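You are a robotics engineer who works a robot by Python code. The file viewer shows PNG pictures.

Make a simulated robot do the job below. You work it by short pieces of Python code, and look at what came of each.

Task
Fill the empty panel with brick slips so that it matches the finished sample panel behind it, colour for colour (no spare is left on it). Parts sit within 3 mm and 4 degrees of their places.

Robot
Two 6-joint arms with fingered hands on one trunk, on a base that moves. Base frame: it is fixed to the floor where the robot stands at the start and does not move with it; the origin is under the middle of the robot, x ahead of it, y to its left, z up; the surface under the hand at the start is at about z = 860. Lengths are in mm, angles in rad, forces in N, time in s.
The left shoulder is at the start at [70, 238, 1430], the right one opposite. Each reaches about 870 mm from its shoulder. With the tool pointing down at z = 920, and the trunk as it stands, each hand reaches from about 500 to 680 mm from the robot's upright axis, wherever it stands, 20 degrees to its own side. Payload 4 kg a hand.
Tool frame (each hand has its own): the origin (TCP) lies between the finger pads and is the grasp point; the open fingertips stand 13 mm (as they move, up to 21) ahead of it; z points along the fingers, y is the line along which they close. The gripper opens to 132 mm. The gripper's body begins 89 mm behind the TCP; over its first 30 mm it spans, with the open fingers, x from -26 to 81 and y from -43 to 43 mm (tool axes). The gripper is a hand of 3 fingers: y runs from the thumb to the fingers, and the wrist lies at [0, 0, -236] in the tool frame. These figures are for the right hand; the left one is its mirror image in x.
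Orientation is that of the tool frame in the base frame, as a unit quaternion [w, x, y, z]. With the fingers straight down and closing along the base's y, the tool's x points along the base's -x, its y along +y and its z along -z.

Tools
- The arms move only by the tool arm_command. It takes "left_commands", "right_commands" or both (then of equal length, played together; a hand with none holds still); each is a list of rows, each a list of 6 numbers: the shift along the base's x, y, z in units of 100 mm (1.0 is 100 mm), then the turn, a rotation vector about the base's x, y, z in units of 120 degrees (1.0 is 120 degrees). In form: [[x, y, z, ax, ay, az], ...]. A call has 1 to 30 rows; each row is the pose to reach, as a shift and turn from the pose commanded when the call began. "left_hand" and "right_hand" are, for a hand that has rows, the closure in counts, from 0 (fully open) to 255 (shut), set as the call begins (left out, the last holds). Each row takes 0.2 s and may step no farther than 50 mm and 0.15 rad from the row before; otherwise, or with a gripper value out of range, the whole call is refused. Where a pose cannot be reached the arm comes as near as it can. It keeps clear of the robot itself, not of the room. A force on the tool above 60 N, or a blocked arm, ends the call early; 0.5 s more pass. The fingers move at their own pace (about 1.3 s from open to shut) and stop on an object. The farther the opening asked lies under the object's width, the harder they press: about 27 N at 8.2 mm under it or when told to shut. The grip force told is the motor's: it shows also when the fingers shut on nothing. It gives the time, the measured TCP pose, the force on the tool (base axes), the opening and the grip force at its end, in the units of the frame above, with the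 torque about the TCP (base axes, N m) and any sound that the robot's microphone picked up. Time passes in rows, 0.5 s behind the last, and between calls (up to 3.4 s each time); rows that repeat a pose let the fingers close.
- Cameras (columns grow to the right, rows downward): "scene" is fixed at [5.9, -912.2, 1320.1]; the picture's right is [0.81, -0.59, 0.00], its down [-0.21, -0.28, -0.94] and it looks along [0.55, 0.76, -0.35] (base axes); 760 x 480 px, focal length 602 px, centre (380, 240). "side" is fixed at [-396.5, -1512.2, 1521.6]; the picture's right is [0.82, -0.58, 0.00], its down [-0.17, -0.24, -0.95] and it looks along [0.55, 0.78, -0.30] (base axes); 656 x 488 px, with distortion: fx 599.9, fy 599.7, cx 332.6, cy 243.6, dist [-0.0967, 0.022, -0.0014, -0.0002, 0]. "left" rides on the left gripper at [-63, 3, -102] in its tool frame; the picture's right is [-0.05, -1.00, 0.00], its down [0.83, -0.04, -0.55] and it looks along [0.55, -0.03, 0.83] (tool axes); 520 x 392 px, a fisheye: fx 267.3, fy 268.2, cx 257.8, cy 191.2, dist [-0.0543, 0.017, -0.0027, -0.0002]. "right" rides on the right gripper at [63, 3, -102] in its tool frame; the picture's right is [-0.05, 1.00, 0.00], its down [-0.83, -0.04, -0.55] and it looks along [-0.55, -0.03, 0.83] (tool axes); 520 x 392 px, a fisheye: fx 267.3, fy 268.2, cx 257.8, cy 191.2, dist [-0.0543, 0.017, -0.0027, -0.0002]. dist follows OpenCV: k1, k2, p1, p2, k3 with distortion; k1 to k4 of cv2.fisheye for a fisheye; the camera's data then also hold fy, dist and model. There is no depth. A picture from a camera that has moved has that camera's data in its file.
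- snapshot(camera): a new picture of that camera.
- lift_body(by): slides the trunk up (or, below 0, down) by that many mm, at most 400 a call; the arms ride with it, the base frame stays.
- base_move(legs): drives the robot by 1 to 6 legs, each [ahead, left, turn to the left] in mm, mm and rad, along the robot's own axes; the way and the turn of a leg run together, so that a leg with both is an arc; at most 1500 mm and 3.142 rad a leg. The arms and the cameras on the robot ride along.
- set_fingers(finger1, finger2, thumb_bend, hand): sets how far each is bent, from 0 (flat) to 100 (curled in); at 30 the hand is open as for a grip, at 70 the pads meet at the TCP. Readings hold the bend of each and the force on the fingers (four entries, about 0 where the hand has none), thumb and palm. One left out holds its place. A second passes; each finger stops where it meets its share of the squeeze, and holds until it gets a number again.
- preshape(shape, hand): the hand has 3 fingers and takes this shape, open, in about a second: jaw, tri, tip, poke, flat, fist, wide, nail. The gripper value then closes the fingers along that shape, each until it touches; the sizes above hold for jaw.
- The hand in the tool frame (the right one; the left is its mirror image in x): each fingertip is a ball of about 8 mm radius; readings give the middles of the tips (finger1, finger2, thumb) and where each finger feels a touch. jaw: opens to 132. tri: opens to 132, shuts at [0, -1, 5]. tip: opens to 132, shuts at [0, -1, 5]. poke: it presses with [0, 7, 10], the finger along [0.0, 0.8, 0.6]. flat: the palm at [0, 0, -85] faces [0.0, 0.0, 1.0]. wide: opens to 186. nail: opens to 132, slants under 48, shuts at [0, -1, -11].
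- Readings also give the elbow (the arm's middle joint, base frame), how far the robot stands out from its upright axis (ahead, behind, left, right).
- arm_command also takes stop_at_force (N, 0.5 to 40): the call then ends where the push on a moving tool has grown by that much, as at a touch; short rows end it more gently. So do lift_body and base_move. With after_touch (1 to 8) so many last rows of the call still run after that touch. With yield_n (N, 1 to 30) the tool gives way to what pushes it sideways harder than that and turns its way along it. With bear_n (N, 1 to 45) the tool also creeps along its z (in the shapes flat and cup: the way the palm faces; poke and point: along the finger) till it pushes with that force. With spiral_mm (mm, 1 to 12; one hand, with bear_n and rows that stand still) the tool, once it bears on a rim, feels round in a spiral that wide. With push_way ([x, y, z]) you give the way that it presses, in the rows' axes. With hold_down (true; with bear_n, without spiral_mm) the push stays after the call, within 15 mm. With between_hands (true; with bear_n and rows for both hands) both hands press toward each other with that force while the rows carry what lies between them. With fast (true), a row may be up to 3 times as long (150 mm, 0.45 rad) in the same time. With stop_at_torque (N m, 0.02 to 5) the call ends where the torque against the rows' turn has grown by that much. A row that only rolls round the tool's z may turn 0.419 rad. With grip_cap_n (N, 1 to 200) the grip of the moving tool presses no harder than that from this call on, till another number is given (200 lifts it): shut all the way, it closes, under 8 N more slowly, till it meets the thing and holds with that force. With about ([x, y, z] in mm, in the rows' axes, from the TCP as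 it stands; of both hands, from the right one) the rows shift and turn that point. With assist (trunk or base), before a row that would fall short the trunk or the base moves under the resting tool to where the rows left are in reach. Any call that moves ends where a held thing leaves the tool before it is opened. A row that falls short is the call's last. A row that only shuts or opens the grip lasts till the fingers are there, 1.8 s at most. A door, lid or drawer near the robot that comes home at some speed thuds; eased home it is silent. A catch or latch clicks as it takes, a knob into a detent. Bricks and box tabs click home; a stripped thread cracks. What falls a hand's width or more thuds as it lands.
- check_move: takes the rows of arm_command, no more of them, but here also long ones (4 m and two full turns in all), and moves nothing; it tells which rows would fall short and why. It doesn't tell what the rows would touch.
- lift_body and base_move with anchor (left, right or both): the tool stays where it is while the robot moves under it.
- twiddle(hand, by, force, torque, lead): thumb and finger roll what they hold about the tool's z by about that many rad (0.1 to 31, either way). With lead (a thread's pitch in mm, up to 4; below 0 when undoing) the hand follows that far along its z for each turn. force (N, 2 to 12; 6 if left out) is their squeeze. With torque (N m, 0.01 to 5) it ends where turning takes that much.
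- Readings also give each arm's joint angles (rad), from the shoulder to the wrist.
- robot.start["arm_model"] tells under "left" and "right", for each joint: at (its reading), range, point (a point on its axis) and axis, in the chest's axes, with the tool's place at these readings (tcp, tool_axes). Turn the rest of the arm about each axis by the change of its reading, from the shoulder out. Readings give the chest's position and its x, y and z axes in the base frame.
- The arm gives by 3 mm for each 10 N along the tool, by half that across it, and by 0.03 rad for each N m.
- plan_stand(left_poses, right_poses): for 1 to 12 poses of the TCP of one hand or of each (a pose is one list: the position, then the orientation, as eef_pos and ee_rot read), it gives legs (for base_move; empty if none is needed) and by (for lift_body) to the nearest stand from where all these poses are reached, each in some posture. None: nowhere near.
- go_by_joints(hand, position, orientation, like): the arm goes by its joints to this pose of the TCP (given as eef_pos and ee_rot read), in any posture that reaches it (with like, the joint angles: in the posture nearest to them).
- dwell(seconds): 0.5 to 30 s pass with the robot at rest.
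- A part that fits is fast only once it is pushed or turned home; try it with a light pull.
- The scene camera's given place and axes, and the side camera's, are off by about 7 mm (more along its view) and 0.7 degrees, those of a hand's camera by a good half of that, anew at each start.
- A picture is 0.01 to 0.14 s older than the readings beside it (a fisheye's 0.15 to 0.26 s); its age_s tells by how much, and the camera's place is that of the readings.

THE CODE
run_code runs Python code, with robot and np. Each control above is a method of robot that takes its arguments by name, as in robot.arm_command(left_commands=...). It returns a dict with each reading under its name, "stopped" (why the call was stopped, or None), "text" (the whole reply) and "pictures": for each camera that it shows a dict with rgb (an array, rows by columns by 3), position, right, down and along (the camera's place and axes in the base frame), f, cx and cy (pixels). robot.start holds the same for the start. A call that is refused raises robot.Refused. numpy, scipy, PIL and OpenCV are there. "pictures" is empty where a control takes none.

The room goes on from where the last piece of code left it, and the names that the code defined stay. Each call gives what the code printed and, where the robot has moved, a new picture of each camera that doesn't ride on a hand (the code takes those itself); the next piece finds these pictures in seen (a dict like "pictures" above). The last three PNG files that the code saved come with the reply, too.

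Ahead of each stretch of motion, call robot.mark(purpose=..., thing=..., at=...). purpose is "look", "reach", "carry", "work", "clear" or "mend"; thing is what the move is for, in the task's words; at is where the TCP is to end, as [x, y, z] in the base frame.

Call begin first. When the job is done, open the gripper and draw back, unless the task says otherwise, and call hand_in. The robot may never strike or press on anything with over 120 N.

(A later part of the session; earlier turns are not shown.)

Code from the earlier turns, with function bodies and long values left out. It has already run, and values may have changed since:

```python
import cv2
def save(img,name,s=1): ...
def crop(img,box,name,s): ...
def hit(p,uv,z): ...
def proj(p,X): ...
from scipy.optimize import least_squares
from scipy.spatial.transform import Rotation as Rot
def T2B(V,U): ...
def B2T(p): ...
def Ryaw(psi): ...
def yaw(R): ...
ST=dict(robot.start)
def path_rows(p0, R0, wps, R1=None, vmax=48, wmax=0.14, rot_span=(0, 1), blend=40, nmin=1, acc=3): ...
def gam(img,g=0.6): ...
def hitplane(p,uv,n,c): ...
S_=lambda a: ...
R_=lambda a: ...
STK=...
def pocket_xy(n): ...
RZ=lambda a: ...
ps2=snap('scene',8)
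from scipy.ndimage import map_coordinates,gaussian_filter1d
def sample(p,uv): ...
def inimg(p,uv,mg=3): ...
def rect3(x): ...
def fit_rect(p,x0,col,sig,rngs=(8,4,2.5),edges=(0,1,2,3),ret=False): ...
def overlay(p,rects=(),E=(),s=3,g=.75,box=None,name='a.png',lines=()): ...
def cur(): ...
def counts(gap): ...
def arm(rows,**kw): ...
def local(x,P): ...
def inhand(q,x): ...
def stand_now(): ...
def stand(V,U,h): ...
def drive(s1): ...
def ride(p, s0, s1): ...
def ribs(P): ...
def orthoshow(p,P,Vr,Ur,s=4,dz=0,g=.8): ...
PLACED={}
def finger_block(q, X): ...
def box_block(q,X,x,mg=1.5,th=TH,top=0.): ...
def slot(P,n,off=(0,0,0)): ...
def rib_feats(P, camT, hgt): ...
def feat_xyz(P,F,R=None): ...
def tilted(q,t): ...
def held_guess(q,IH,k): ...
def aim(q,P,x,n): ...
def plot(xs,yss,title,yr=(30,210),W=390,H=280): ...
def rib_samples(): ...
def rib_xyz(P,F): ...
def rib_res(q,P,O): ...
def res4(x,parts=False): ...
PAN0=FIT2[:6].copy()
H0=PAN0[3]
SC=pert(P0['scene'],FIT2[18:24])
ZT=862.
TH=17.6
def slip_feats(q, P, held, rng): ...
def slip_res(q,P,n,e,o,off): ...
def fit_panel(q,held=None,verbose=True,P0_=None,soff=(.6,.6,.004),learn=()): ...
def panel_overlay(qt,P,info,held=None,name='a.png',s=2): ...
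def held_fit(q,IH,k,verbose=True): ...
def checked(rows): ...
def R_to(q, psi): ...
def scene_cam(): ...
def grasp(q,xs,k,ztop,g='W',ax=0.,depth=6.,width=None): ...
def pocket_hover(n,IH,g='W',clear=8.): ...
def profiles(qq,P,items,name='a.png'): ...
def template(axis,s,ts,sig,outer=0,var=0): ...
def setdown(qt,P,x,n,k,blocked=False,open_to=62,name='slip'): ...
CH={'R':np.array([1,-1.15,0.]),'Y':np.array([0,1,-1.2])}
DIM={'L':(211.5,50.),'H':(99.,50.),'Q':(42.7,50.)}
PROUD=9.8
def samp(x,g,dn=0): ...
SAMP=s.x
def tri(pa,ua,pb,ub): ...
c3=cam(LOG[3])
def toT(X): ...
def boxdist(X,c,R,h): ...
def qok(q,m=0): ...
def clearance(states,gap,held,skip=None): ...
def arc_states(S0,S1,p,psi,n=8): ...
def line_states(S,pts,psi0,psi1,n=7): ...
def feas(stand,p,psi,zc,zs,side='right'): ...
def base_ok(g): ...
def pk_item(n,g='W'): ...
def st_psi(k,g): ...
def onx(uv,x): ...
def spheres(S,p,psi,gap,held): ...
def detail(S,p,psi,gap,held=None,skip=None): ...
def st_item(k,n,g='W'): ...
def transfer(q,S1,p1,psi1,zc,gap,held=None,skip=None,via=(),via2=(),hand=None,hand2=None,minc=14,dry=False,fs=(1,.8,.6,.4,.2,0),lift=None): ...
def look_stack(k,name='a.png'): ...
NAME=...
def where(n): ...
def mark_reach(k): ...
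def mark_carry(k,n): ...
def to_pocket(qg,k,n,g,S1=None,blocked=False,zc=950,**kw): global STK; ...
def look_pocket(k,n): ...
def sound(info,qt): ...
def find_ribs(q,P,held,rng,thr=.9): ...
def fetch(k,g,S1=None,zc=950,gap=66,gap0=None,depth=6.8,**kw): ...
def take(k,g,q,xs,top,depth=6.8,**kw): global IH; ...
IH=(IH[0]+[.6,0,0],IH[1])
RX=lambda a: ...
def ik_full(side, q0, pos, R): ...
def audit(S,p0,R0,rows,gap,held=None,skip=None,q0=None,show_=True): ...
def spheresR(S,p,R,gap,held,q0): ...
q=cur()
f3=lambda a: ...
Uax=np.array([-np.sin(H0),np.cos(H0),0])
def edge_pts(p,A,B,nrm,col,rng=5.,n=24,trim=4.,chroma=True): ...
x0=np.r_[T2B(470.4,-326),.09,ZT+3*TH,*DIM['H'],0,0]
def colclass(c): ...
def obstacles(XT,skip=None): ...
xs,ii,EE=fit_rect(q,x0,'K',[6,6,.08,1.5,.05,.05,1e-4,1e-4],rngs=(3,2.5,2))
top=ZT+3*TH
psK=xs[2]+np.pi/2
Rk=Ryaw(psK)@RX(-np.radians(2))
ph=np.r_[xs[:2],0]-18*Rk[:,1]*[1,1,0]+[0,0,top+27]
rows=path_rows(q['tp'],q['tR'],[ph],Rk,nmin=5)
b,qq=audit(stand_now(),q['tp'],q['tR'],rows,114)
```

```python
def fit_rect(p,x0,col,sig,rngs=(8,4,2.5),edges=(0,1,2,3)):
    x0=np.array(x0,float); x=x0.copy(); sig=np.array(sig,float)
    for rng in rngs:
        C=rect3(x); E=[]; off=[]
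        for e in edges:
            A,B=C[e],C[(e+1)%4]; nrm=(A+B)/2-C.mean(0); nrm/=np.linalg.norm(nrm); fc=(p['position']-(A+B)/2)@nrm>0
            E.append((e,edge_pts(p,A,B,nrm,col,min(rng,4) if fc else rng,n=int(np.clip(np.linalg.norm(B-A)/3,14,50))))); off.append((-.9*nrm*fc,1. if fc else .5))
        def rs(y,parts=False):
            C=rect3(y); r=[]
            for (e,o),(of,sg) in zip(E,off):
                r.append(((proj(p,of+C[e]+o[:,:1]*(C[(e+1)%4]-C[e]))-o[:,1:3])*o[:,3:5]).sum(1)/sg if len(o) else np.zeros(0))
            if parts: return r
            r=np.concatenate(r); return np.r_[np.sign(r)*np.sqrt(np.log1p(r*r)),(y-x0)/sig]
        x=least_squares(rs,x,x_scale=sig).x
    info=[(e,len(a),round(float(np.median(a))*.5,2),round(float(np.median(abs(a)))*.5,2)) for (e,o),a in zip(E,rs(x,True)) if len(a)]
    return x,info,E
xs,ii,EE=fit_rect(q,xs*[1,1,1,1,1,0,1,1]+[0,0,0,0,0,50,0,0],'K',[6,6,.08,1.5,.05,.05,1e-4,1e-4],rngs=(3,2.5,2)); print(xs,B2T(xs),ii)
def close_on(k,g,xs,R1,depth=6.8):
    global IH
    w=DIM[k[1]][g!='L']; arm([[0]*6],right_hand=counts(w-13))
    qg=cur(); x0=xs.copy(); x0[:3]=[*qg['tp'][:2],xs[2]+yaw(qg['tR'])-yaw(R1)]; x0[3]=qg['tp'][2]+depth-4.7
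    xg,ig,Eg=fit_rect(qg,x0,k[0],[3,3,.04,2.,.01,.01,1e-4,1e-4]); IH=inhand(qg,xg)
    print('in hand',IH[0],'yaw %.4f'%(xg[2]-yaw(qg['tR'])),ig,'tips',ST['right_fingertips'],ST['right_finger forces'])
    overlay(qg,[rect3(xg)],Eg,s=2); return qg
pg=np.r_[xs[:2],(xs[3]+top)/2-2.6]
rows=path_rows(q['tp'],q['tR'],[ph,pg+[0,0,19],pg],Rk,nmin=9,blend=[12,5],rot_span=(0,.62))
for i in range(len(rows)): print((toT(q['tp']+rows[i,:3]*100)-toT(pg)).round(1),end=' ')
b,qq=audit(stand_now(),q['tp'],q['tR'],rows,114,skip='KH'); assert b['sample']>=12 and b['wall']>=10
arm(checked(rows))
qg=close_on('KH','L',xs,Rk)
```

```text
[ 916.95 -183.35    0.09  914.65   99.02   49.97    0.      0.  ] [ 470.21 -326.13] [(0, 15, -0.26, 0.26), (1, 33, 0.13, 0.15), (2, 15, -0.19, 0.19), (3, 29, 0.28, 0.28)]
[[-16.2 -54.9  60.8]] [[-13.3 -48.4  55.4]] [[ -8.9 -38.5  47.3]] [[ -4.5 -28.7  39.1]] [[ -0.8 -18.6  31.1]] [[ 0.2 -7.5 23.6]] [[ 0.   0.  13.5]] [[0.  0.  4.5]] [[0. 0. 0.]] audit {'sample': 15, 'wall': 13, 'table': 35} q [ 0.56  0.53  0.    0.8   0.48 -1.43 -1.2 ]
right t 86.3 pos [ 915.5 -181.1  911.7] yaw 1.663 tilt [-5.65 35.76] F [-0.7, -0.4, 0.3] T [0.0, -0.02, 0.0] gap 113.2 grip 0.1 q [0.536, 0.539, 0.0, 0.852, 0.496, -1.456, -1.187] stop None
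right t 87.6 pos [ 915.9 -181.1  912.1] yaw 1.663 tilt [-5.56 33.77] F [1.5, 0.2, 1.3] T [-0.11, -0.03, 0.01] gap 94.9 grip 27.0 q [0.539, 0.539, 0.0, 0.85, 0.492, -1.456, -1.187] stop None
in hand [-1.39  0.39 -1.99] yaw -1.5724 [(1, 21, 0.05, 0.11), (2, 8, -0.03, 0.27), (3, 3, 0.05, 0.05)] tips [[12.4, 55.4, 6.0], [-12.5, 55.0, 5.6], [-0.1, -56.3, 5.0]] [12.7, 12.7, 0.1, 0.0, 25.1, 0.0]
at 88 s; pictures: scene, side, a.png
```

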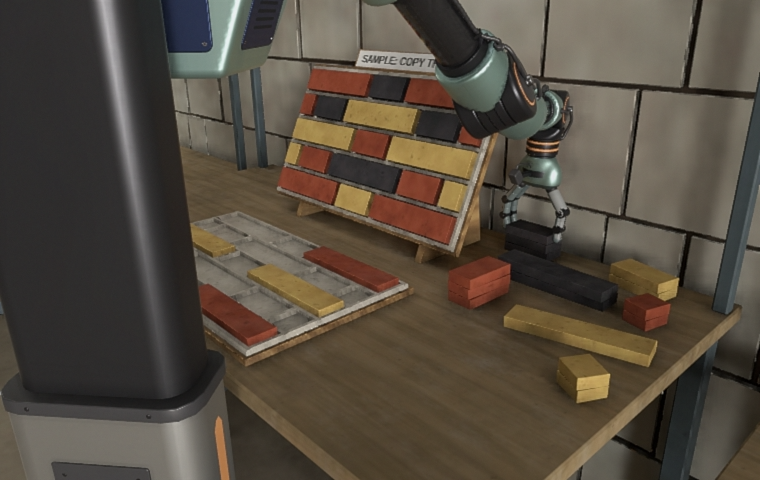

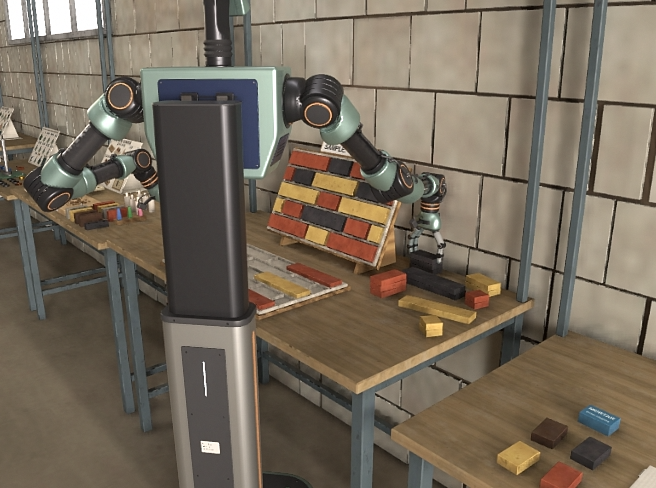

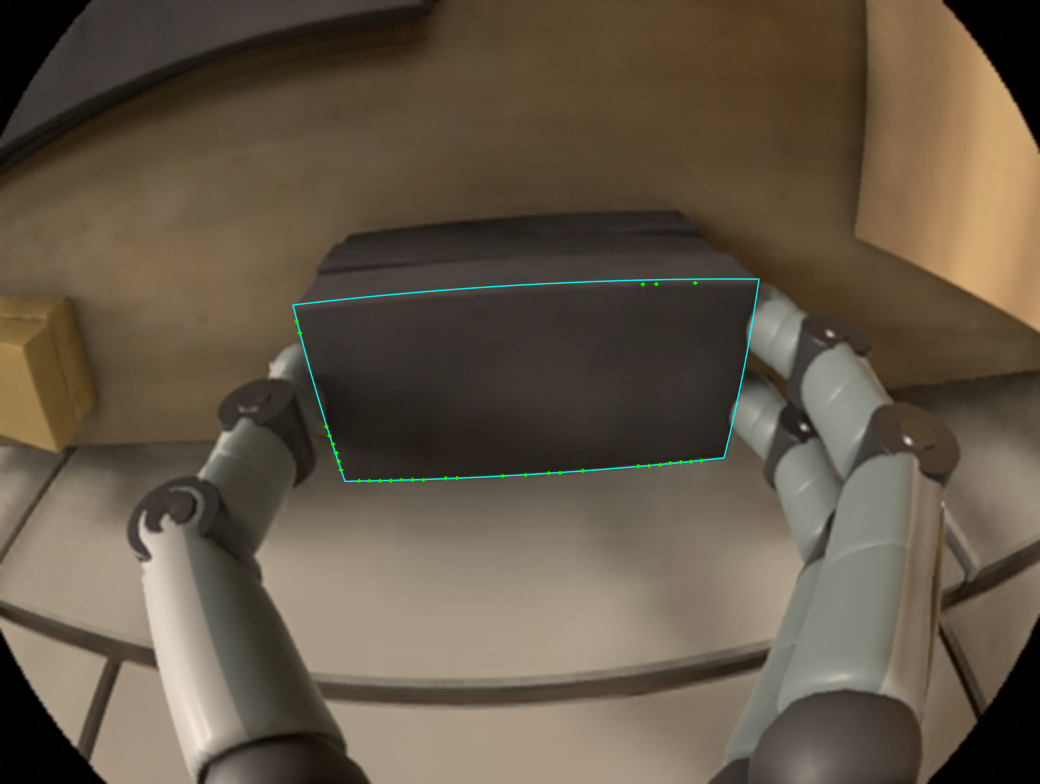

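```python
def held_fit(q,IH,k,verbose=True):
    x0=held_guess(q,IH,k); x,info,E=fit_rect(q,x0,k[0],[2,2,.03,1.,.01,.01,.004,.003],rngs=(6,3,2.5))
    ih=inhand(q,x); xa=x.copy(); wt=1. if k[1]=='L' else .3
    xa[:2]+=q['tR'][:2,0]*(IH[0][0]-ih[0][0])*wt   # it cannot slide along the pads
    if verbose: print('held in hand',ih[0],'was',IH[0],'yaw in hand %.4f'%(x[2]-yaw(q['tR'])),'pitch,roll',x[6:]*1000,info)
    return xa,E
def setdown(qt,P,x,n,k,blocked=False,open_to=62,name=None):
    name=name or NAME[k]+' brick slip in its pocket'
    d,dyaw=aim(qt,P,x,n); low=min((qt['tR']@np.array(t))[2] for t in ST['right_fingertips'])
    zt=P[2]-low+8.3+(PROUD+.2 if blocked else 0); dz=zt-qt['tp'][2]; a=dyaw/np.radians(120)
    print('set: shift',d,'%.4f'%dyaw,'dz %.1f'%dz,'underside then %.1f over the ribs'%(x[3]-TH-P[2]+dz))
    assert np.abs(d).max()<12 and -25<dz<3
    nn=max(2,int(np.ceil(-dz/3.2))); f=np.arange(1,nn+1)/nn; fx=np.minimum(1,np.arange(1,nn+1)/(1 if np.linalg.norm(d)<4 else 2))
    rows=np.c_[np.outer(fx,d)/100,(f**1.15)*dz/100,0*f,0*f,fx*a]
    arm(rows,stop_at_force=6)
    q=cur(); P,qt,info=fit_panel(q,held_guess(q,IH,k)); x,E=held_fit(qt,IH,k); d,dyaw=aim(qt,P,x,n); print('left over',d,'%.4f'%dyaw,'underside %.1f'%(x[3]-TH-P[2]))
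    if np.abs(d).max()>(1.6 if blocked else 2.0) or abs(dyaw)>.02:
        panel_overlay(qt,P,info,x,s=3); print('NOT RELEASED'); return False
    return release(n,k,open_to,name)
def release(n,k,open_to,name):
    robot.mark(purpose='clear',thing=name,at=(np.array(ST['right_eef_pos'])+[0,0,50]).round(0).tolist())
    arm([[0]*6],right_hand=counts(open_to)); PLACED[n]=(0,0,0)
    q=cur(); P,qt,info=fit_panel(q,None,learn=(n,)); o=info['offs'].get(n,np.zeros(3)); print('laid',n,o,'%.4f'%o[2])
    xs,ii,EE=fit_rect(qt,slot(P,n),k[0],[3,3,.03,3,.01,.01,1e-4,1e-4]); dz=xs[3]-slot(P,n)[3]; print('  own fit dz %.1f'%dz,RZ(-H0)[:2,:2]@(xs[:2]-slot(P,n)[:2]),ii)
    PLACED[n]=(float(np.clip(o[0],-1.2,1.2)),float(np.clip(o[1],-1.7,1.7)),float(o[2]))
    panel_overlay(qt,P,info,None,s=2); return abs(dz)<2 and np.abs(o[:2]).max()<2.3
def kh_out(z0): return [(462,-355,z0+22),(385,-402,max(z0+32,945)),(265,-402,952),(180,-345,952)]
z0=qg['tp'][2]; S4R=stand(-360,-225,.72)
pts=[qg['tp']+[0,0,8]]+[np.r_[T2B(*v[:2]),v[2]] for v in kh_out(z0)]
rows=path_rows(qg['tp'],qg['tR'],pts,None,blend=[7,60,60,60]); b,_=audit(stand_now(),qg['tp'],qg['tR'],rows,95,(50,99),skip='KH'); assert b['sample']>=12
qt,P,x,info=to_pocket(qg,'KH','4R','L',S4R,zc=952,via=kh_out(z0),lift=z0+8,minc=3,skip='KH')
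```

```text
audit {'sample': 18, 'wall': 14, 'KL': 27, 'RH': 17} q [-0.43  0.7   0.    2.17  0.64 -1.59 -0.46]
clearance (6.7, 'sample') share before the drive 1
Traceback (most recent call last):
  File "code62", line 32, in <module>
    qt,P,x,info=to_pocket(qg,'KH','4R','L',S4R,zc=952,via=kh_out(z0),lift=z0+8,minc=3,skip='KH')
                ~~~~~~~~~^^^^^^^^^^^^^^^^^^^^^^^^^^^^^^^^^^^^^^^^^^^^^^^^^^^^^^^^^^^^^^^^^^^^^^^
  File "code51", line 8, in to_pocket
    try: transfer(qg,S1,tgt,psi,zc,held[1]-5,held,**kw)
         ~~~~~~~~^^^^^^^^^^^^^^^^^^^^^^^^^^^^^^^^^^^^^^
  File "code49", line 22, in transfer
    rows=path_rows(p0,q['tR'],first,np.array([0,0,sm-psi0]),blend=bl(len(first)-1,True)[:1]+[60]*3,rot_span=(.2,1),nmin=3)
  File "code7", line 40, in path_rows
    bl=blend[i-1] if np.ndim(blend) else blend
       ~~~~~^^^^^
IndexError: list index out of range
at 88 s; pictures: none, as the robot has not moved
```

```python
STK['KH']['n']=3
def transfer(q,S1,p1,psi1,zc,gap,held=None,skip=None,via=(),via2=(),hand=None,hand2=None,minc=14,dry=False,fs=(1,.8,.6,.4,.2,0),lift=None,dtilt=0.):
    p0=q['tp']; psi0=yaw(q['tR']); S0=stand_now(); up=np.r_[p0[:2],lift or zc]; top=np.r_[p1[:2],max(zc,p1[2])]
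    via=[np.r_[T2B(*v[:2]),v[2] if len(v)>2 else zc] for v in via]; via2=[np.r_[T2B(*v[:2]),v[2] if len(v)>2 else zc] for v in via2]
    down=[p1] if top[2]-p1[2]>2 else []; kw={} if hand is None else dict(right_hand=counts(hand))
    def bl(n,first,dn): return [min(30,.7*(up[2]-p0[2])) if first and i==0 else (60 if i<n-1 or not dn else min(25,.8*(top[2]-p1[2]))) for i in range(n)]
    turn=lambda q,a:RZ(a)@q['tR']@RX(dtilt) if dtilt else np.array([0,0,a])
    if S1 is None:
        pts=[up]+via+via2+[top]; c=clearance(line_states(S0,pts,psi0,psi1),gap,held,skip); print('clearance',c)
        assert c[0]>=minc
        w=pts+down; rows=path_rows(p0,q['tR'],w,turn(q,psi1-psi0),blend=bl(len(w)-1,True,down),rot_span=(.15,.92))
        if not dry: arm(checked(rows),**kw)
        return
    a=via[-1] if via else np.r_[p0[:2],zc]; b=ride(via2[0] if via2 else top,S1,S0); pb=psi1-(S1[2]-S0[2]); best=None
    for f in fs:
        pm=a+f*(b-a); sm=psi0+f*(pb-psi0); first=[up]+via+([pm] if f>0 else []); 
        st=(line_states(S0,first,psi0,sm) if len(first)>1 else [])+arc_states(S0,S1,pm,sm)+line_states(S1,[ride(pm,S0,S1)]+via2+[top],sm+S1[2]-S0[2],psi1)
        c=clearance(st,gap,held,skip)
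        if best is None or c[0]>best[0][0]: best=(c,f,first,sm)
        if c[0]>=minc: best=(c,f,first,sm); break
    c,f,first,sm=best; print('clearance',c,'share before the drive',f); assert c[0]>=minc
    if dry: return
    rows=path_rows(p0,q['tR'],first,turn(q,sm-psi0),blend=bl(len(first)-1,True,False),rot_span=(.2,1),nmin=3)
    arm(checked(rows),**kw)
    if held: assert ST['right_grasp_force']>12 and ST['right_finger_gap']>held[1]-9,'grip lost'
    drive(S1); assert ST['stopped'] is None
    q=cur(); w=(via2+[top] if f<1 or via2 else [])+down
    if w:
        rows=path_rows(q['tp'],q['tR'],w,R_to(q,psi1),blend=bl(len(w)-1,False,down),rot_span=(0,.9),nmin=3)
        arm(checked(rows),**({} if hand2 is None else dict(right_hand=counts(hand2))))
qt,P,x,info=to_pocket(qg,'KH','4R','L',S4R,zc=952,via=kh_out(z0),lift=z0+8,minc=3,skip='KH')
```

```text
clearance (6.7, 'sample') share before the drive 1
right t 91.2 pos [ 590.4 -128.4  952.7] yaw 1.675 tilt [-3.98 37.86] F [-0.4, 0.3, -2.2] T [0.01, -0.01, -0.03] gap 92.3 grip 20.9 q [-0.195, 0.038, 0.0, 2.114, 0.07, -1.89, -0.815] stop None
drive [-25.92 107.57   0.  ] aim [  80.68 -172.77    0.83] got [82.7, -175.5, 0.828] t 94.1 stop stopped in leg 1: the held thing left the tool; the commanded pose is now the measured one
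Traceback (most recent call last):
  File "code63", line 32, in <module>
    qt,P,x,info=to_pocket(qg,'KH','4R','L',S4R,zc=952,via=kh_out(z0),lift=z0+8,minc=3,skip='KH')
                ~~~~~~~~~^^^^^^^^^^^^^^^^^^^^^^^^^^^^^^^^^^^^^^^^^^^^^^^^^^^^^^^^^^^^^^^^^^^^^^^
  File "code51", line 8, in to_pocket
    try: transfer(qg,S1,tgt,psi,zc,held[1]-5,held,**kw)
         ~~~~~~~~^^^^^^^^^^^^^^^^^^^^^^^^^^^^^^^^^^^^^^
  File "code63", line 27, in transfer
    drive(S1); assert ST['stopped'] is None
                      ^^^^^^^^^^^^^^^^^^^^^
AssertionError
at 94 s; pictures: scene, side
```

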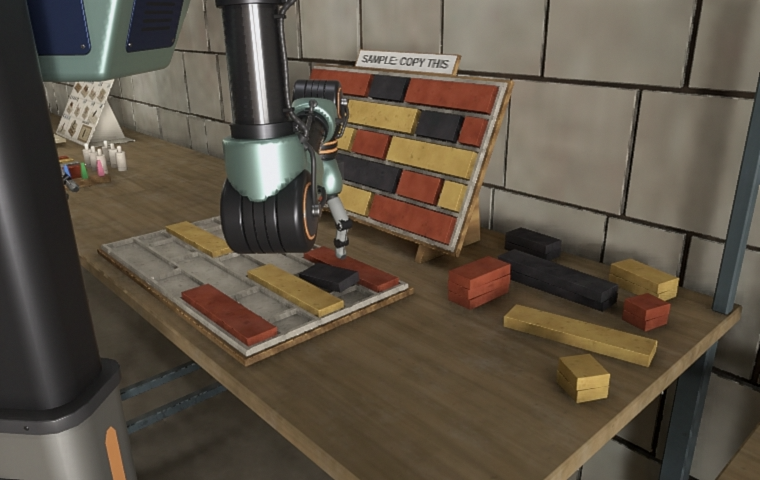

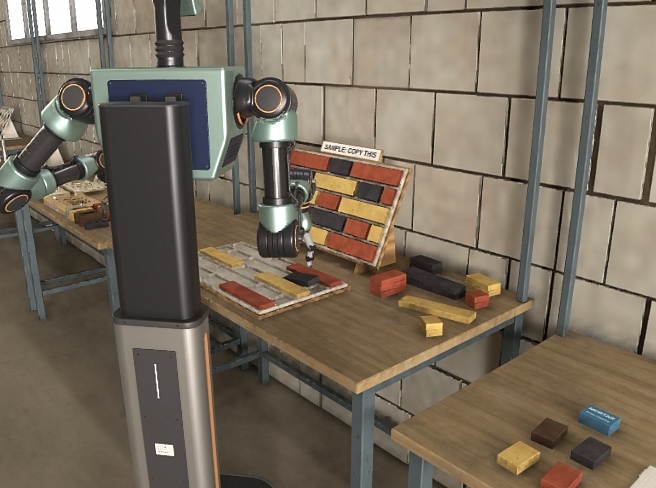

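```python
print(STK['KH']['n']); print(ST['text'])
q=cur(); save(cv2.resize(gam(q['rgb'],.7),None,fx=3,fy=3,interpolation=cv2.INTER_CUBIC),'a.png')
sc=scene_cam(); crop(gam(sc['rgb'],.7),(230,225,430,345),'b.png',7)
```

```text
2
t: 94.1
left_eef_pos: [167.8, 320.5, 1031.1]
left_ee_rot: [0.001, 0.961, -0.003, 0.277]
left_force: [0.2, -0.5, 0.4]
left_torque: [0.06, 0.03, 0.0]
left_finger_gap: 132.0
left_grasp_force: 0.0
left_shape: jaw
left_bend: [30.0, 30.0, 30.0]
left_finger forces: [0.1, 0.1, 0.1, 0.0, 0.0, 0.0]
left_fingertips: [[-12.2, 73.8, 4.9], [11.7, 73.6, 4.9], [0.4, -75.9, 4.0]]
left_joint angles: [-0.269, 0.808, 0.0, 2.152, 1.019, -1.204, -2.023]
left_elbow: [-236.9, 170.5, 1210.7]
right_eef_pos: [493.5, -74.6, 952.2]
right_ee_rot: [-0.001, -0.053, 0.998, 0.019]
right_force: [0.1, 0.2, 0.6]
right_torque: [-0.01, 0.05, -0.01]
right_finger_gap: 81.6
right_grasp_force: 0.1
right_shape: jaw
right_bend: [44.0, 44.0, 45.0]
right_finger forces: [0.0, 0.0, 0.1, 0.0, 0.0, 0.1]
right_fingertips: [[11.8, 49.6, 5.1], [-11.7, 50.3, 4.9], [0.0, -52.3, 3.7]]
right_joint angles: [-0.195, 0.042, 0.0, 2.114, 0.073, -1.89, -0.813]
right_elbow: [293.4, -316.2, 1108.7]
trunk travel left (down, up): [-875.0, 65.0]
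robot x, y, heading: [82.7, -175.5, 0.828]
stands out: [496.0, 266.0, 549.0, 304.0]
chest position: [81.8, -171.1, 1429.5]
chest axes: [[0.6754, 0.7374, -0.0012], [-0.7374, 0.6754, -0.0008], [0.0002, 0.0014, 1.0]]
stopped in leg 1: the held thing left the tool; the commanded pose is now the measured one
at 94 s; pictures: a.png, b.png
```

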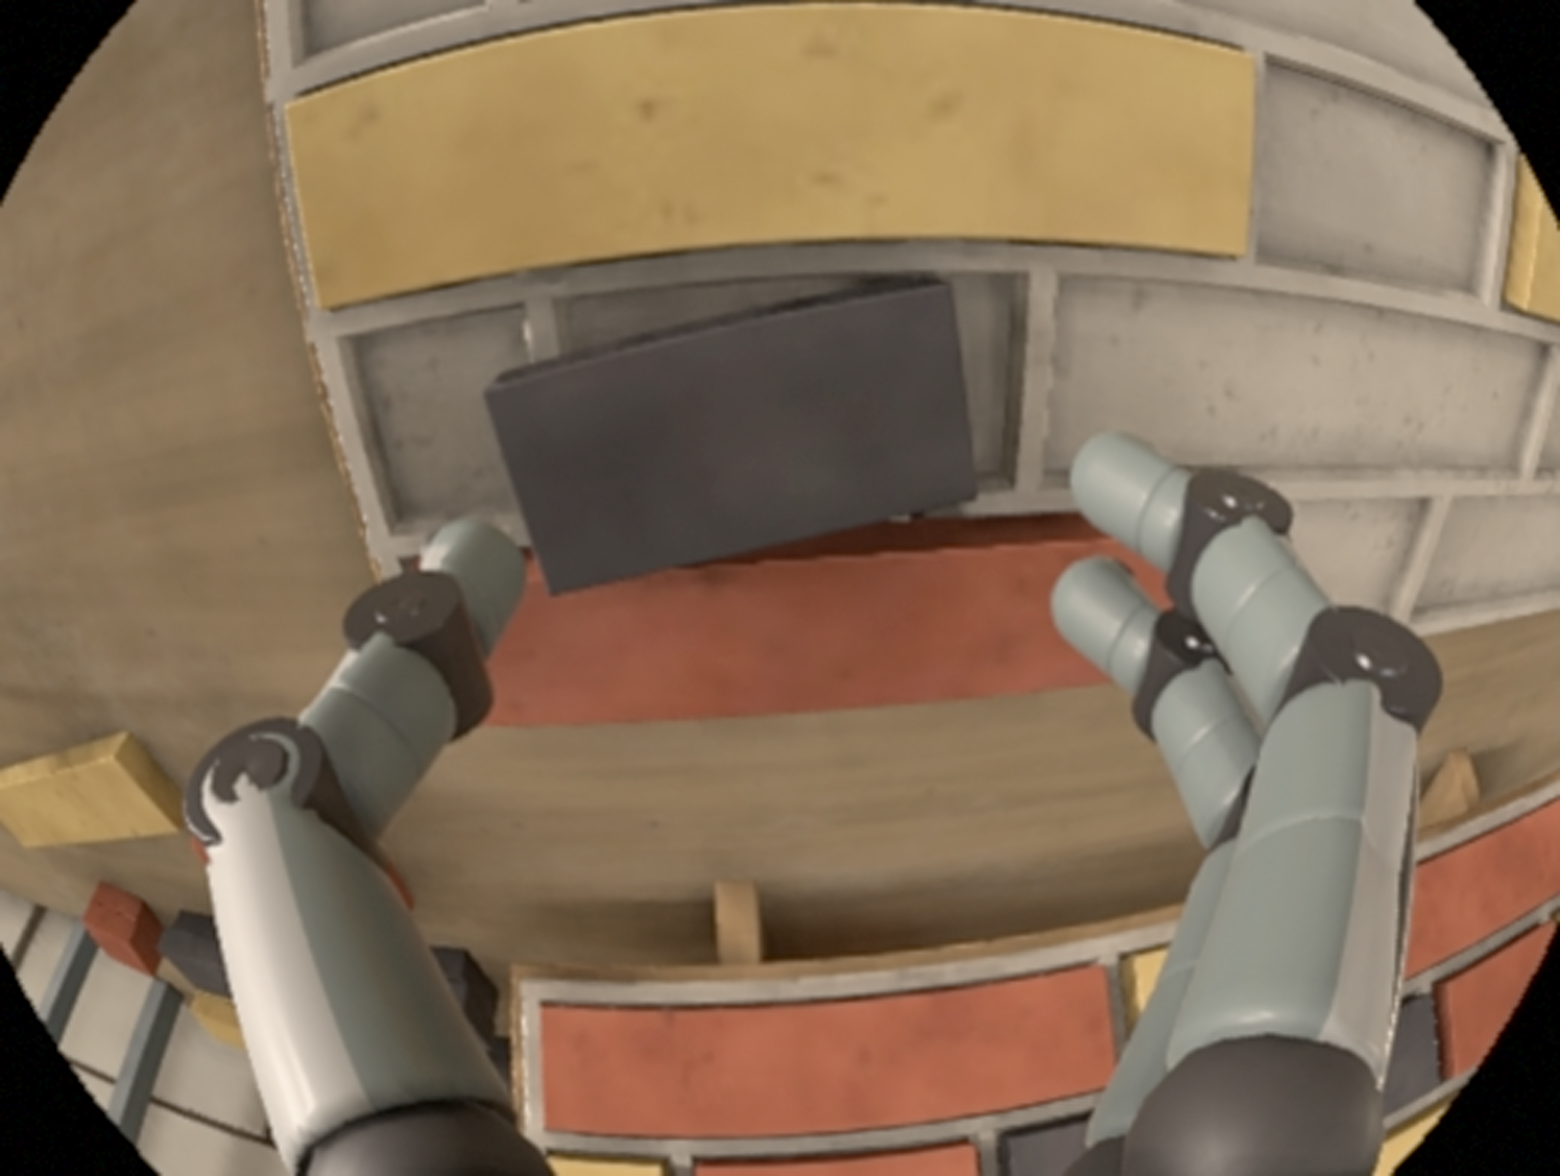

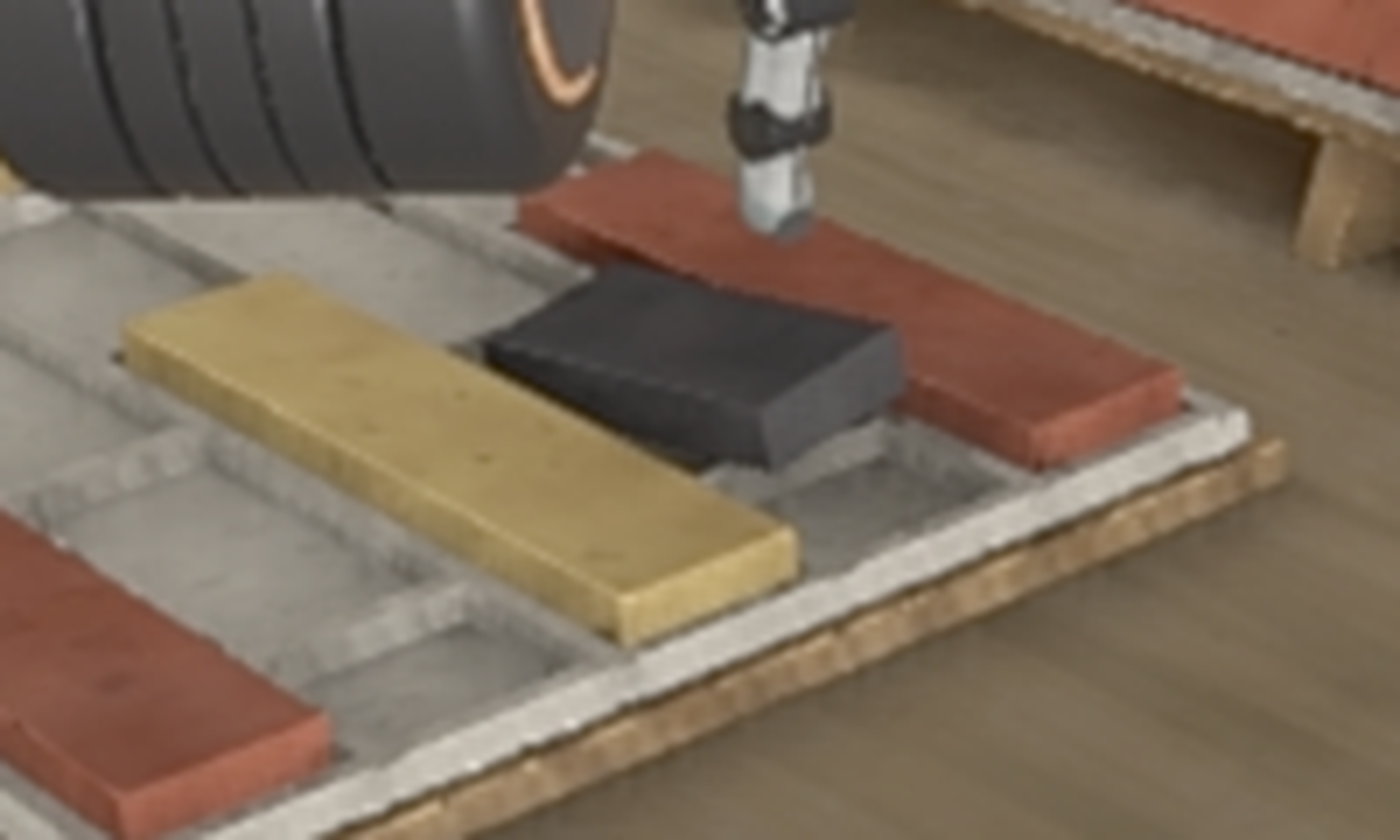

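```python
uh=f3([(487,395),(948,285),(976,497),(550,596)]); us_=(np.array([(757,405),(485,338),(612,262),(893,325)])+.5)/7+[229.5,224.5]
fake=np.r_[pocket_xy('4R')+[8,-12],H0+.16,897,99,50,0,0]
P,qt,info=fit_panel(q,fake*[1,1,1,1,1.15,1.3,1,1]); print(info['offs'])
def ps_(y): return np.r_[y[:4],99,50,y[4:6]]
order_=[3,0,1,2]
def rr(y):
    C=rect3(ps_(y))[order_]; Cs=C-np.r_[P[:3]-PAN0[:3]]
    return np.r_[(proj(qt,C)-uh).ravel()/.6,((proj(SC,Cs)+y[6:8])-us_).ravel()/.4,y[6:8]/.8]
s=least_squares(rr,np.r_[fake[:4],0,0,0,0]); xt=ps_(s.x); print(s.x,s.fun.round(1))
xt,ii,EE=fit_rect(qt,xt,'K',[1.5,1.5,.02,1,.01,.01,.02,.03],rngs=(2.5,2)); print(xt,np.degrees(xt[6:]),np.degrees(xt[2]-P[3]),ii)
print('corners over ribs',(rect3(xt)-P[:3])@RZ(P[3]))
panel_overlay(qt,P,info,xt,s=2)
d=np.abs(sc['rgb'].astype(int)-ps2['rgb'].astype(int)).clip(0,60)*4
crop(d.astype(np.uint8),(400,60,720,420),'b.png',3)
```

```text
panel dV,dU [-1.07  0.88] dz 1.53 dyaw -0.0002 tilt [ 1.52 -0.91] sd [0.37 0.72 0.27] ribs 11 0 slip pts 69 med [0.47, 0.17]
{'3R': array([ 0.27, -0.09,  0.  ]), '5R': array([-0.68,  0.65,  0.  ])}
[498.84 -82.68   0.24 896.75  -0.1   -0.08   0.31  -1.61] [-1.7 -1.4  0.4 -0.1 -0.8  1.2  2.3  0.8  0.3  0.4 -3.3  0.5  1.3  0.6  1.5 -0.5  0.4 -2. ]
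[497.11 -82.94   0.24 898.57  99.    50.    -0.09  -0.12] [-5.38 -6.89] 7.646920199054146 [(0, 16, 0.03, 0.17), (1, 19, -0.29, 0.39), (2, 16, -0.0, 0.12), (3, 21, -0.18, 0.18)]
corners over ribs [[  33.95 -136.25    9.62]
 [  83.12 -129.37   15.6 ]
 [  95.68 -227.13   24.87]
 [  46.52 -234.01   18.88]]
at 94 s; pictures: a.png, b.png
```

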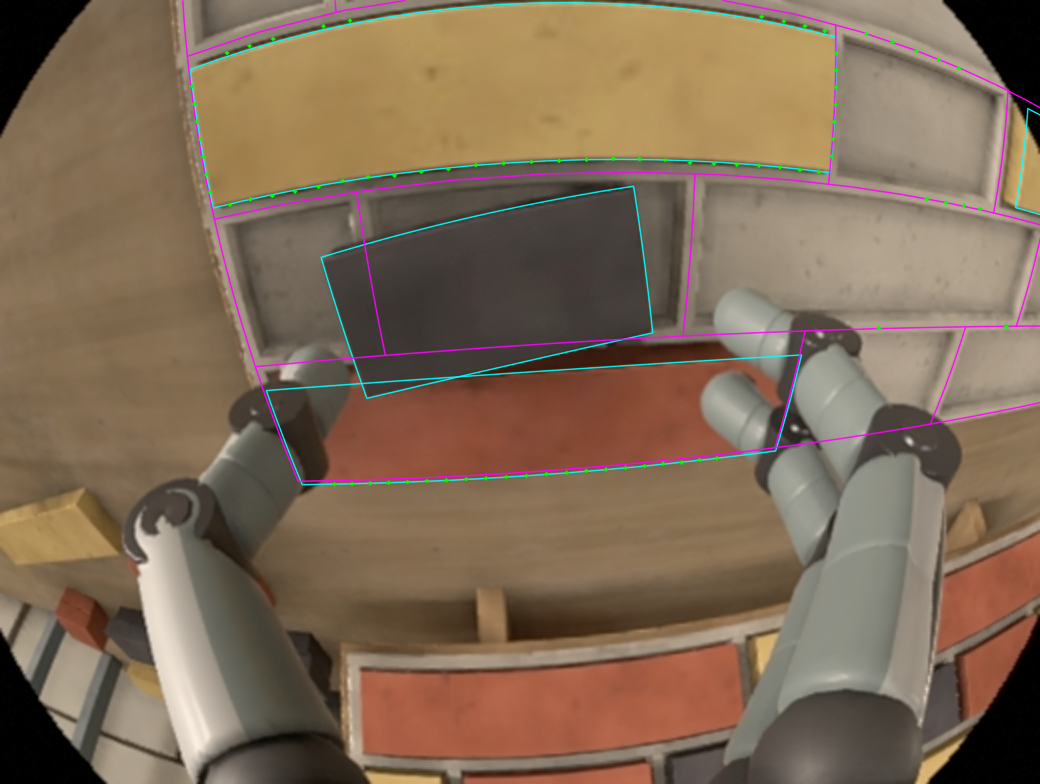

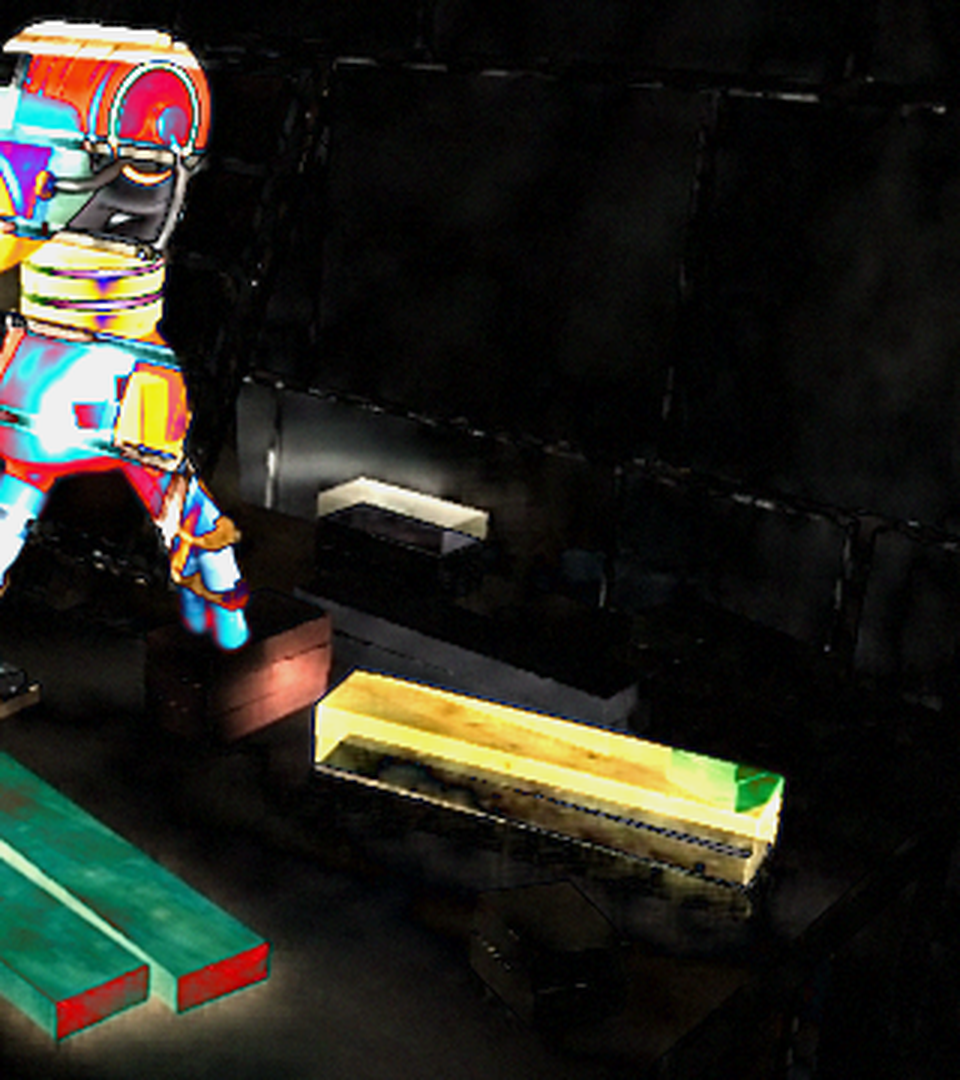

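```python
Rs=RZ(xt[2])@Rot.from_rotvec([xt[6],xt[7],0]).as_matrix(); Rg=Rs@Ryaw(np.pi/2); nz=Rs[:,2]
pg=np.array([xt[0],xt[1],xt[3]])-nz*(7.3-5)-2.5*Rg[:,1]
robot.mark(purpose='mend',thing='black half brick slip that fell askew on its pocket',at=pg.round(0).tolist())
rows=path_rows(qt['tp'],qt['tR'],[pg+nz*19],Rg,nmin=5)
arm(checked(rows),right_hand=counts(109))
q=cur(); P,qt,info=fit_panel(q,xt*[1,1,1,1,1.1,1.2,1,1])
xt2,ii,EE=fit_rect(qt,xt,'K',[2,2,.02,1.5,.01,.01,.015,.02],rngs=(5,3,2)); print(xt2,np.degrees(xt2[6:]),ii)
Rs=RZ(xt2[2])@Rot.from_rotvec([xt2[6],xt2[7],0]).as_matrix(); nz=Rs[:,2]
tips=qt['tp']+qt['tips']@qt['tR'].T; print('tips in slip frame',(tips-[xt2[0],xt2[1],xt2[3]])@Rs)
pg=np.array([xt2[0],xt2[1],xt2[3]])-nz*(7.3-5)-2.5*qt['tR'][:,1]; print('tips at grasp, panel frame',(tips+pg-qt['tp']-P[:3])@RZ(P[3]), pg-qt['tp'])
panel_overlay(qt,P,info,xt2,s=2)
```

```text
right t 95.4 pos [495.1 -85.3 914.2] yaw 1.808 tilt [136.34 -63.68] F [-0.2, 0.5, 0.1] T [-0.02, -0.01, 0.03] gap 106.4 grip 0.1 q [-0.255, -0.126, 0.0, 2.033, -0.267, -1.719, -1.065] stop None
panel dV,dU [-2.57  0.14] dz -0.19 dyaw 0.0039 tilt [ 0.38 -0.1 ] sd [0.32 0.55 0.2 ] ribs 3 1 slip pts 70 med [0.31, 0.17]
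[496.08 -83.51   0.24 896.86  99.    50.    -0.1   -0.12] [-5.46 -6.93] [(0, 16, 0.01, 0.24), (1, 21, -0.13, 0.19), (2, 16, 0.0, 0.14), (3, 29, -0.03, 0.07)]
tips in slip frame [[-10.79  60.23  12.45]
 [ 12.81  60.07  11.9 ]
 [  0.53 -65.5   13.79]]
tips at grasp, panel frame [[  46.99 -124.68    2.65]
 [  70.29 -121.69    4.96]
 [  73.52 -247.24   17.27]] [  2.43  -1.78 -19.89]
at 95 s; pictures: scene, side, a.png
```

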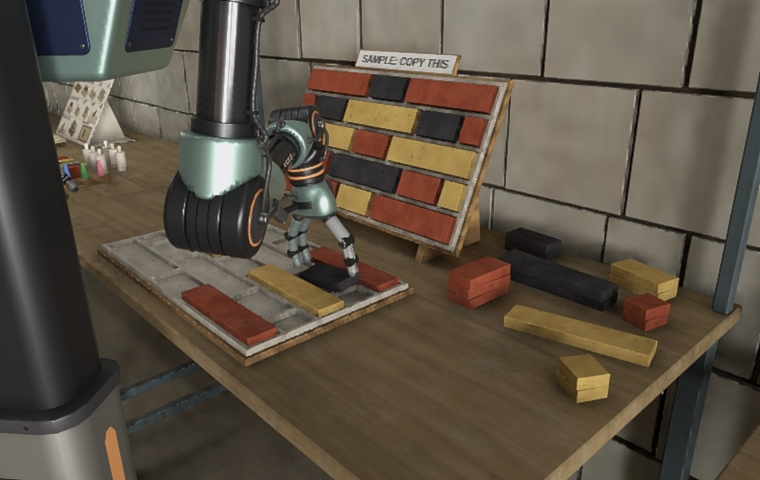

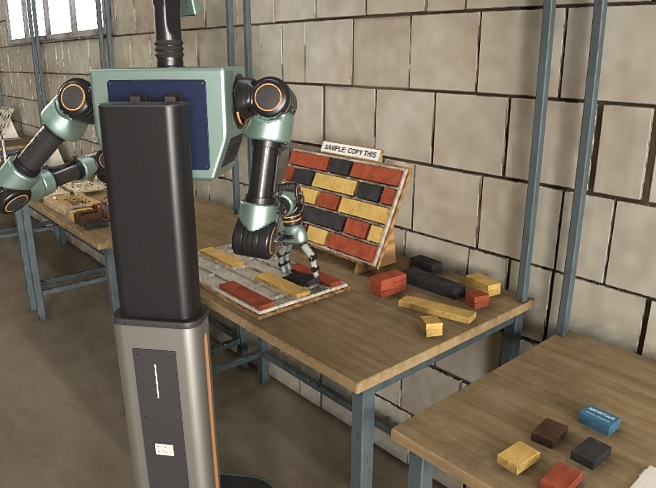

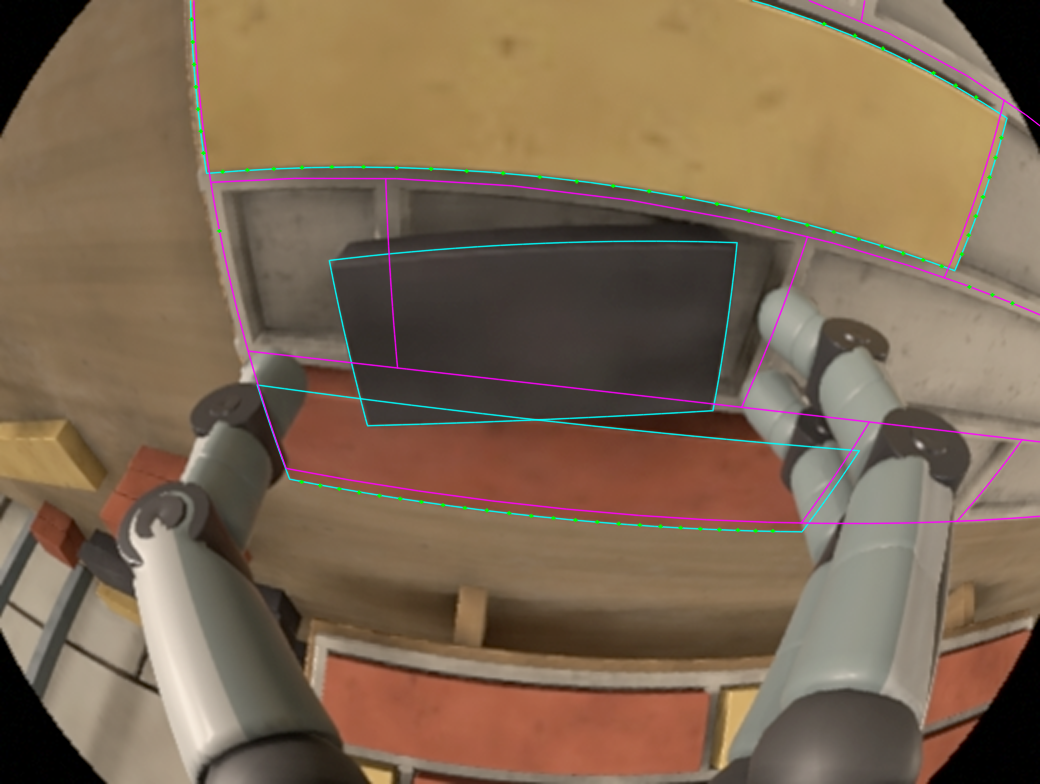

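```python
import inspect
q=cur(); save(gam(q['rgb']) if False else q['rgb'],'a.png') if False else None
from PIL import Image
Image.fromarray(q['rgb']).resize((1040,784),Image.LANCZOS).save('a.png')
print({k:v for k,v in ST.items() if k.startswith('right')})
print(pg,qt['tp'],xt2,nz)
```

```text
{'right_eef_pos': [495.1, -85.3, 914.2], 'right_ee_rot': [0.064, -0.121, 0.99, -0.04], 'right_force': [-0.2, 0.5, 0.1], 'right_torque': [-0.02, -0.01, 0.03], 'right_finger_gap': 106.4, 'right_grasp_force': 0.1, 'right_shape': 'jaw', 'right_bend': [37.0, 37.0, 38.0], 'right_finger forces': [0.0, 0.0, 0.0, 0.0, 0.1, 0.0], 'right_fingertips': [[11.4, 62.3, 5.4], [-12.2, 62.2, 5.9], [-0.2, -63.4, 4.0]], 'right_joint angles': [-0.255, -0.126, 0.0, 2.033, -0.267, -1.719, -1.065], 'right_elbow': [240.0, -295.5, 1117.6], "right joints allow a turn about the tool's z of": [4.014, -1.92], 'right_touch': [[12.1, 48.7, 5.7], [-12.2, 48.9, 6.1], [1.3, -51.1, 4.7]], 'right_mean force': [-0.04, 0.19, 0.59]}
[496.98 -86.07 894.82] [494.55 -84.3  914.71] [496.08 -83.51   0.24 896.86  99.    50.    -0.1   -0.12] [-0.14  0.06  0.99]
at 95 s; pictures: a.png
```

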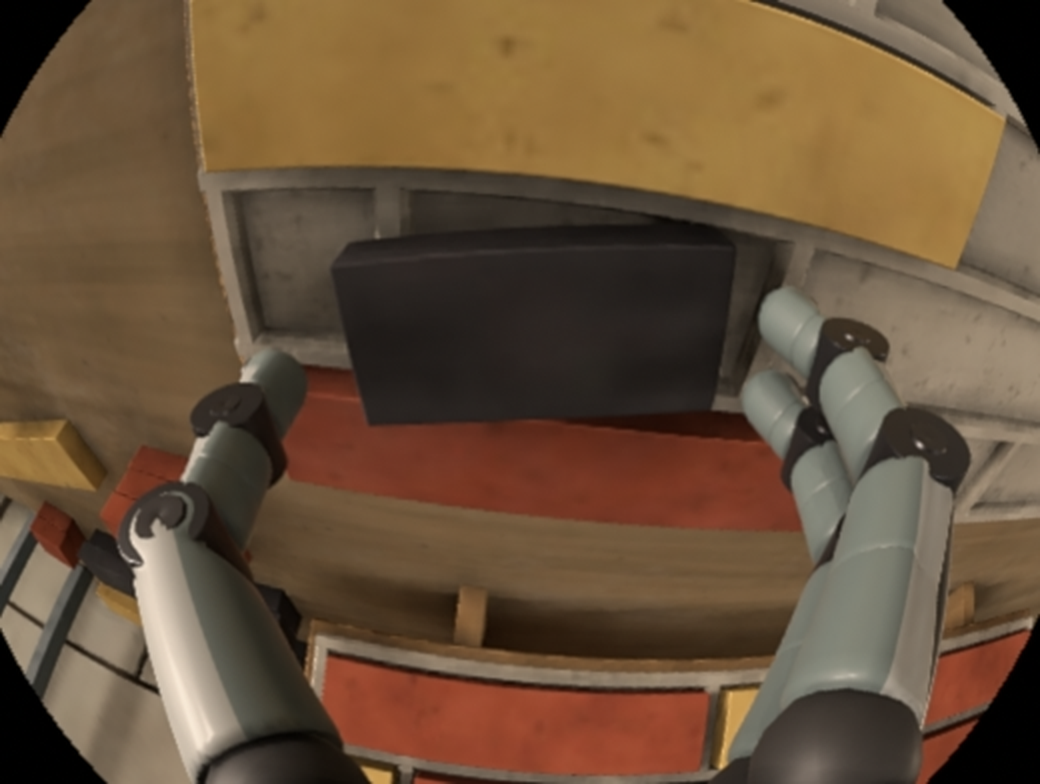

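```python
q=cur(); P,qt,info=fit_panel(q,xt2)
x3,ii,EE=fit_rect(qt,xt2,'K',[3,3,.04,2.,.01,.01,.03,.03],rngs=(5,3,2.5)); print(x3,ii, x3[6:])
panel_overlay(qt,P,info,x3,s=2,name='a.png')
C=rect3(x3)
def PT(X,P=P): 
    X=np.atleast_2d(X); return np.c_[(RZ(-P[3])[:2,:2]@(X[:,:2]-P[:2]).T).T,X[:,2]-P[2]]
print('top corners (V,U,z-rib)\n',PT(C))
Rs=RZ(x3[2])@Rot.from_rotvec([x3[6],x3[7],0]).as_matrix()
print('bottom corners\n',PT(C-TH*Rs[:,2]))
print('slot',PT(slot(P,'4R')[None,[0,1,3]]))
print('tool R\n',qt['tR'],'\nslip R\n',Rs)
pg=np.array([x3[0],x3[1],x3[3]])-(7.3-4.7)*Rs[:,2]
print('shift',pg-qt['tp'])
for t in ST['right_fingertips']: print(PT(pg+qt['tR']@np.array(t)), PT(qt['tp']+qt['tR']@np.array(t)))
```

```text
panel dV,dU [-2.47  0.15] dz -0.19 dyaw 0.0036 tilt [ 0.44 -0.16] sd [0.32 0.55 0.2 ] ribs 3 1 slip pts 70 med [0.1, 0.16]
[496.12 -83.55   0.24 896.86  99.    50.    -0.09  -0.12] [(0, 16, 0.02, 0.24), (1, 22, -0.09, 0.2), (2, 16, -0.02, 0.12), (3, 31, -0.03, 0.06)] [-0.09 -0.12]
top corners (V,U,z-rib)
 [[  33.72 -136.19    9.63]
 [  82.89 -129.42   15.75]
 [  95.22 -227.22   24.88]
 [  46.06 -233.99   18.76]]
bottom corners
 [[  36.07 -137.52   -7.76]
 [  85.23 -130.74   -1.64]
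 [  97.57 -228.54    7.49]
 [  48.41 -235.32    1.37]]
slot [[  62.49 -168.42    9.6 ]]
tool R
 [[-0.96 -0.23  0.14]
 [-0.24  0.97 -0.06]
 [-0.12 -0.09 -0.99]] 
slip R
 [[ 0.96 -0.23 -0.14]
 [ 0.24  0.97  0.06]
 [ 0.12 -0.09  0.99]]
shift [  1.93   0.58 -20.43]
[[  46.7  -122.28    2.12]] [[  44.72 -122.64   22.55]]
[[  70.01 -119.29    4.43]] [[  68.02 -119.65   24.86]]
[[  73.27 -244.83   16.74]] [[  71.28 -245.19   37.17]]
at 95 s; pictures: a.png
```

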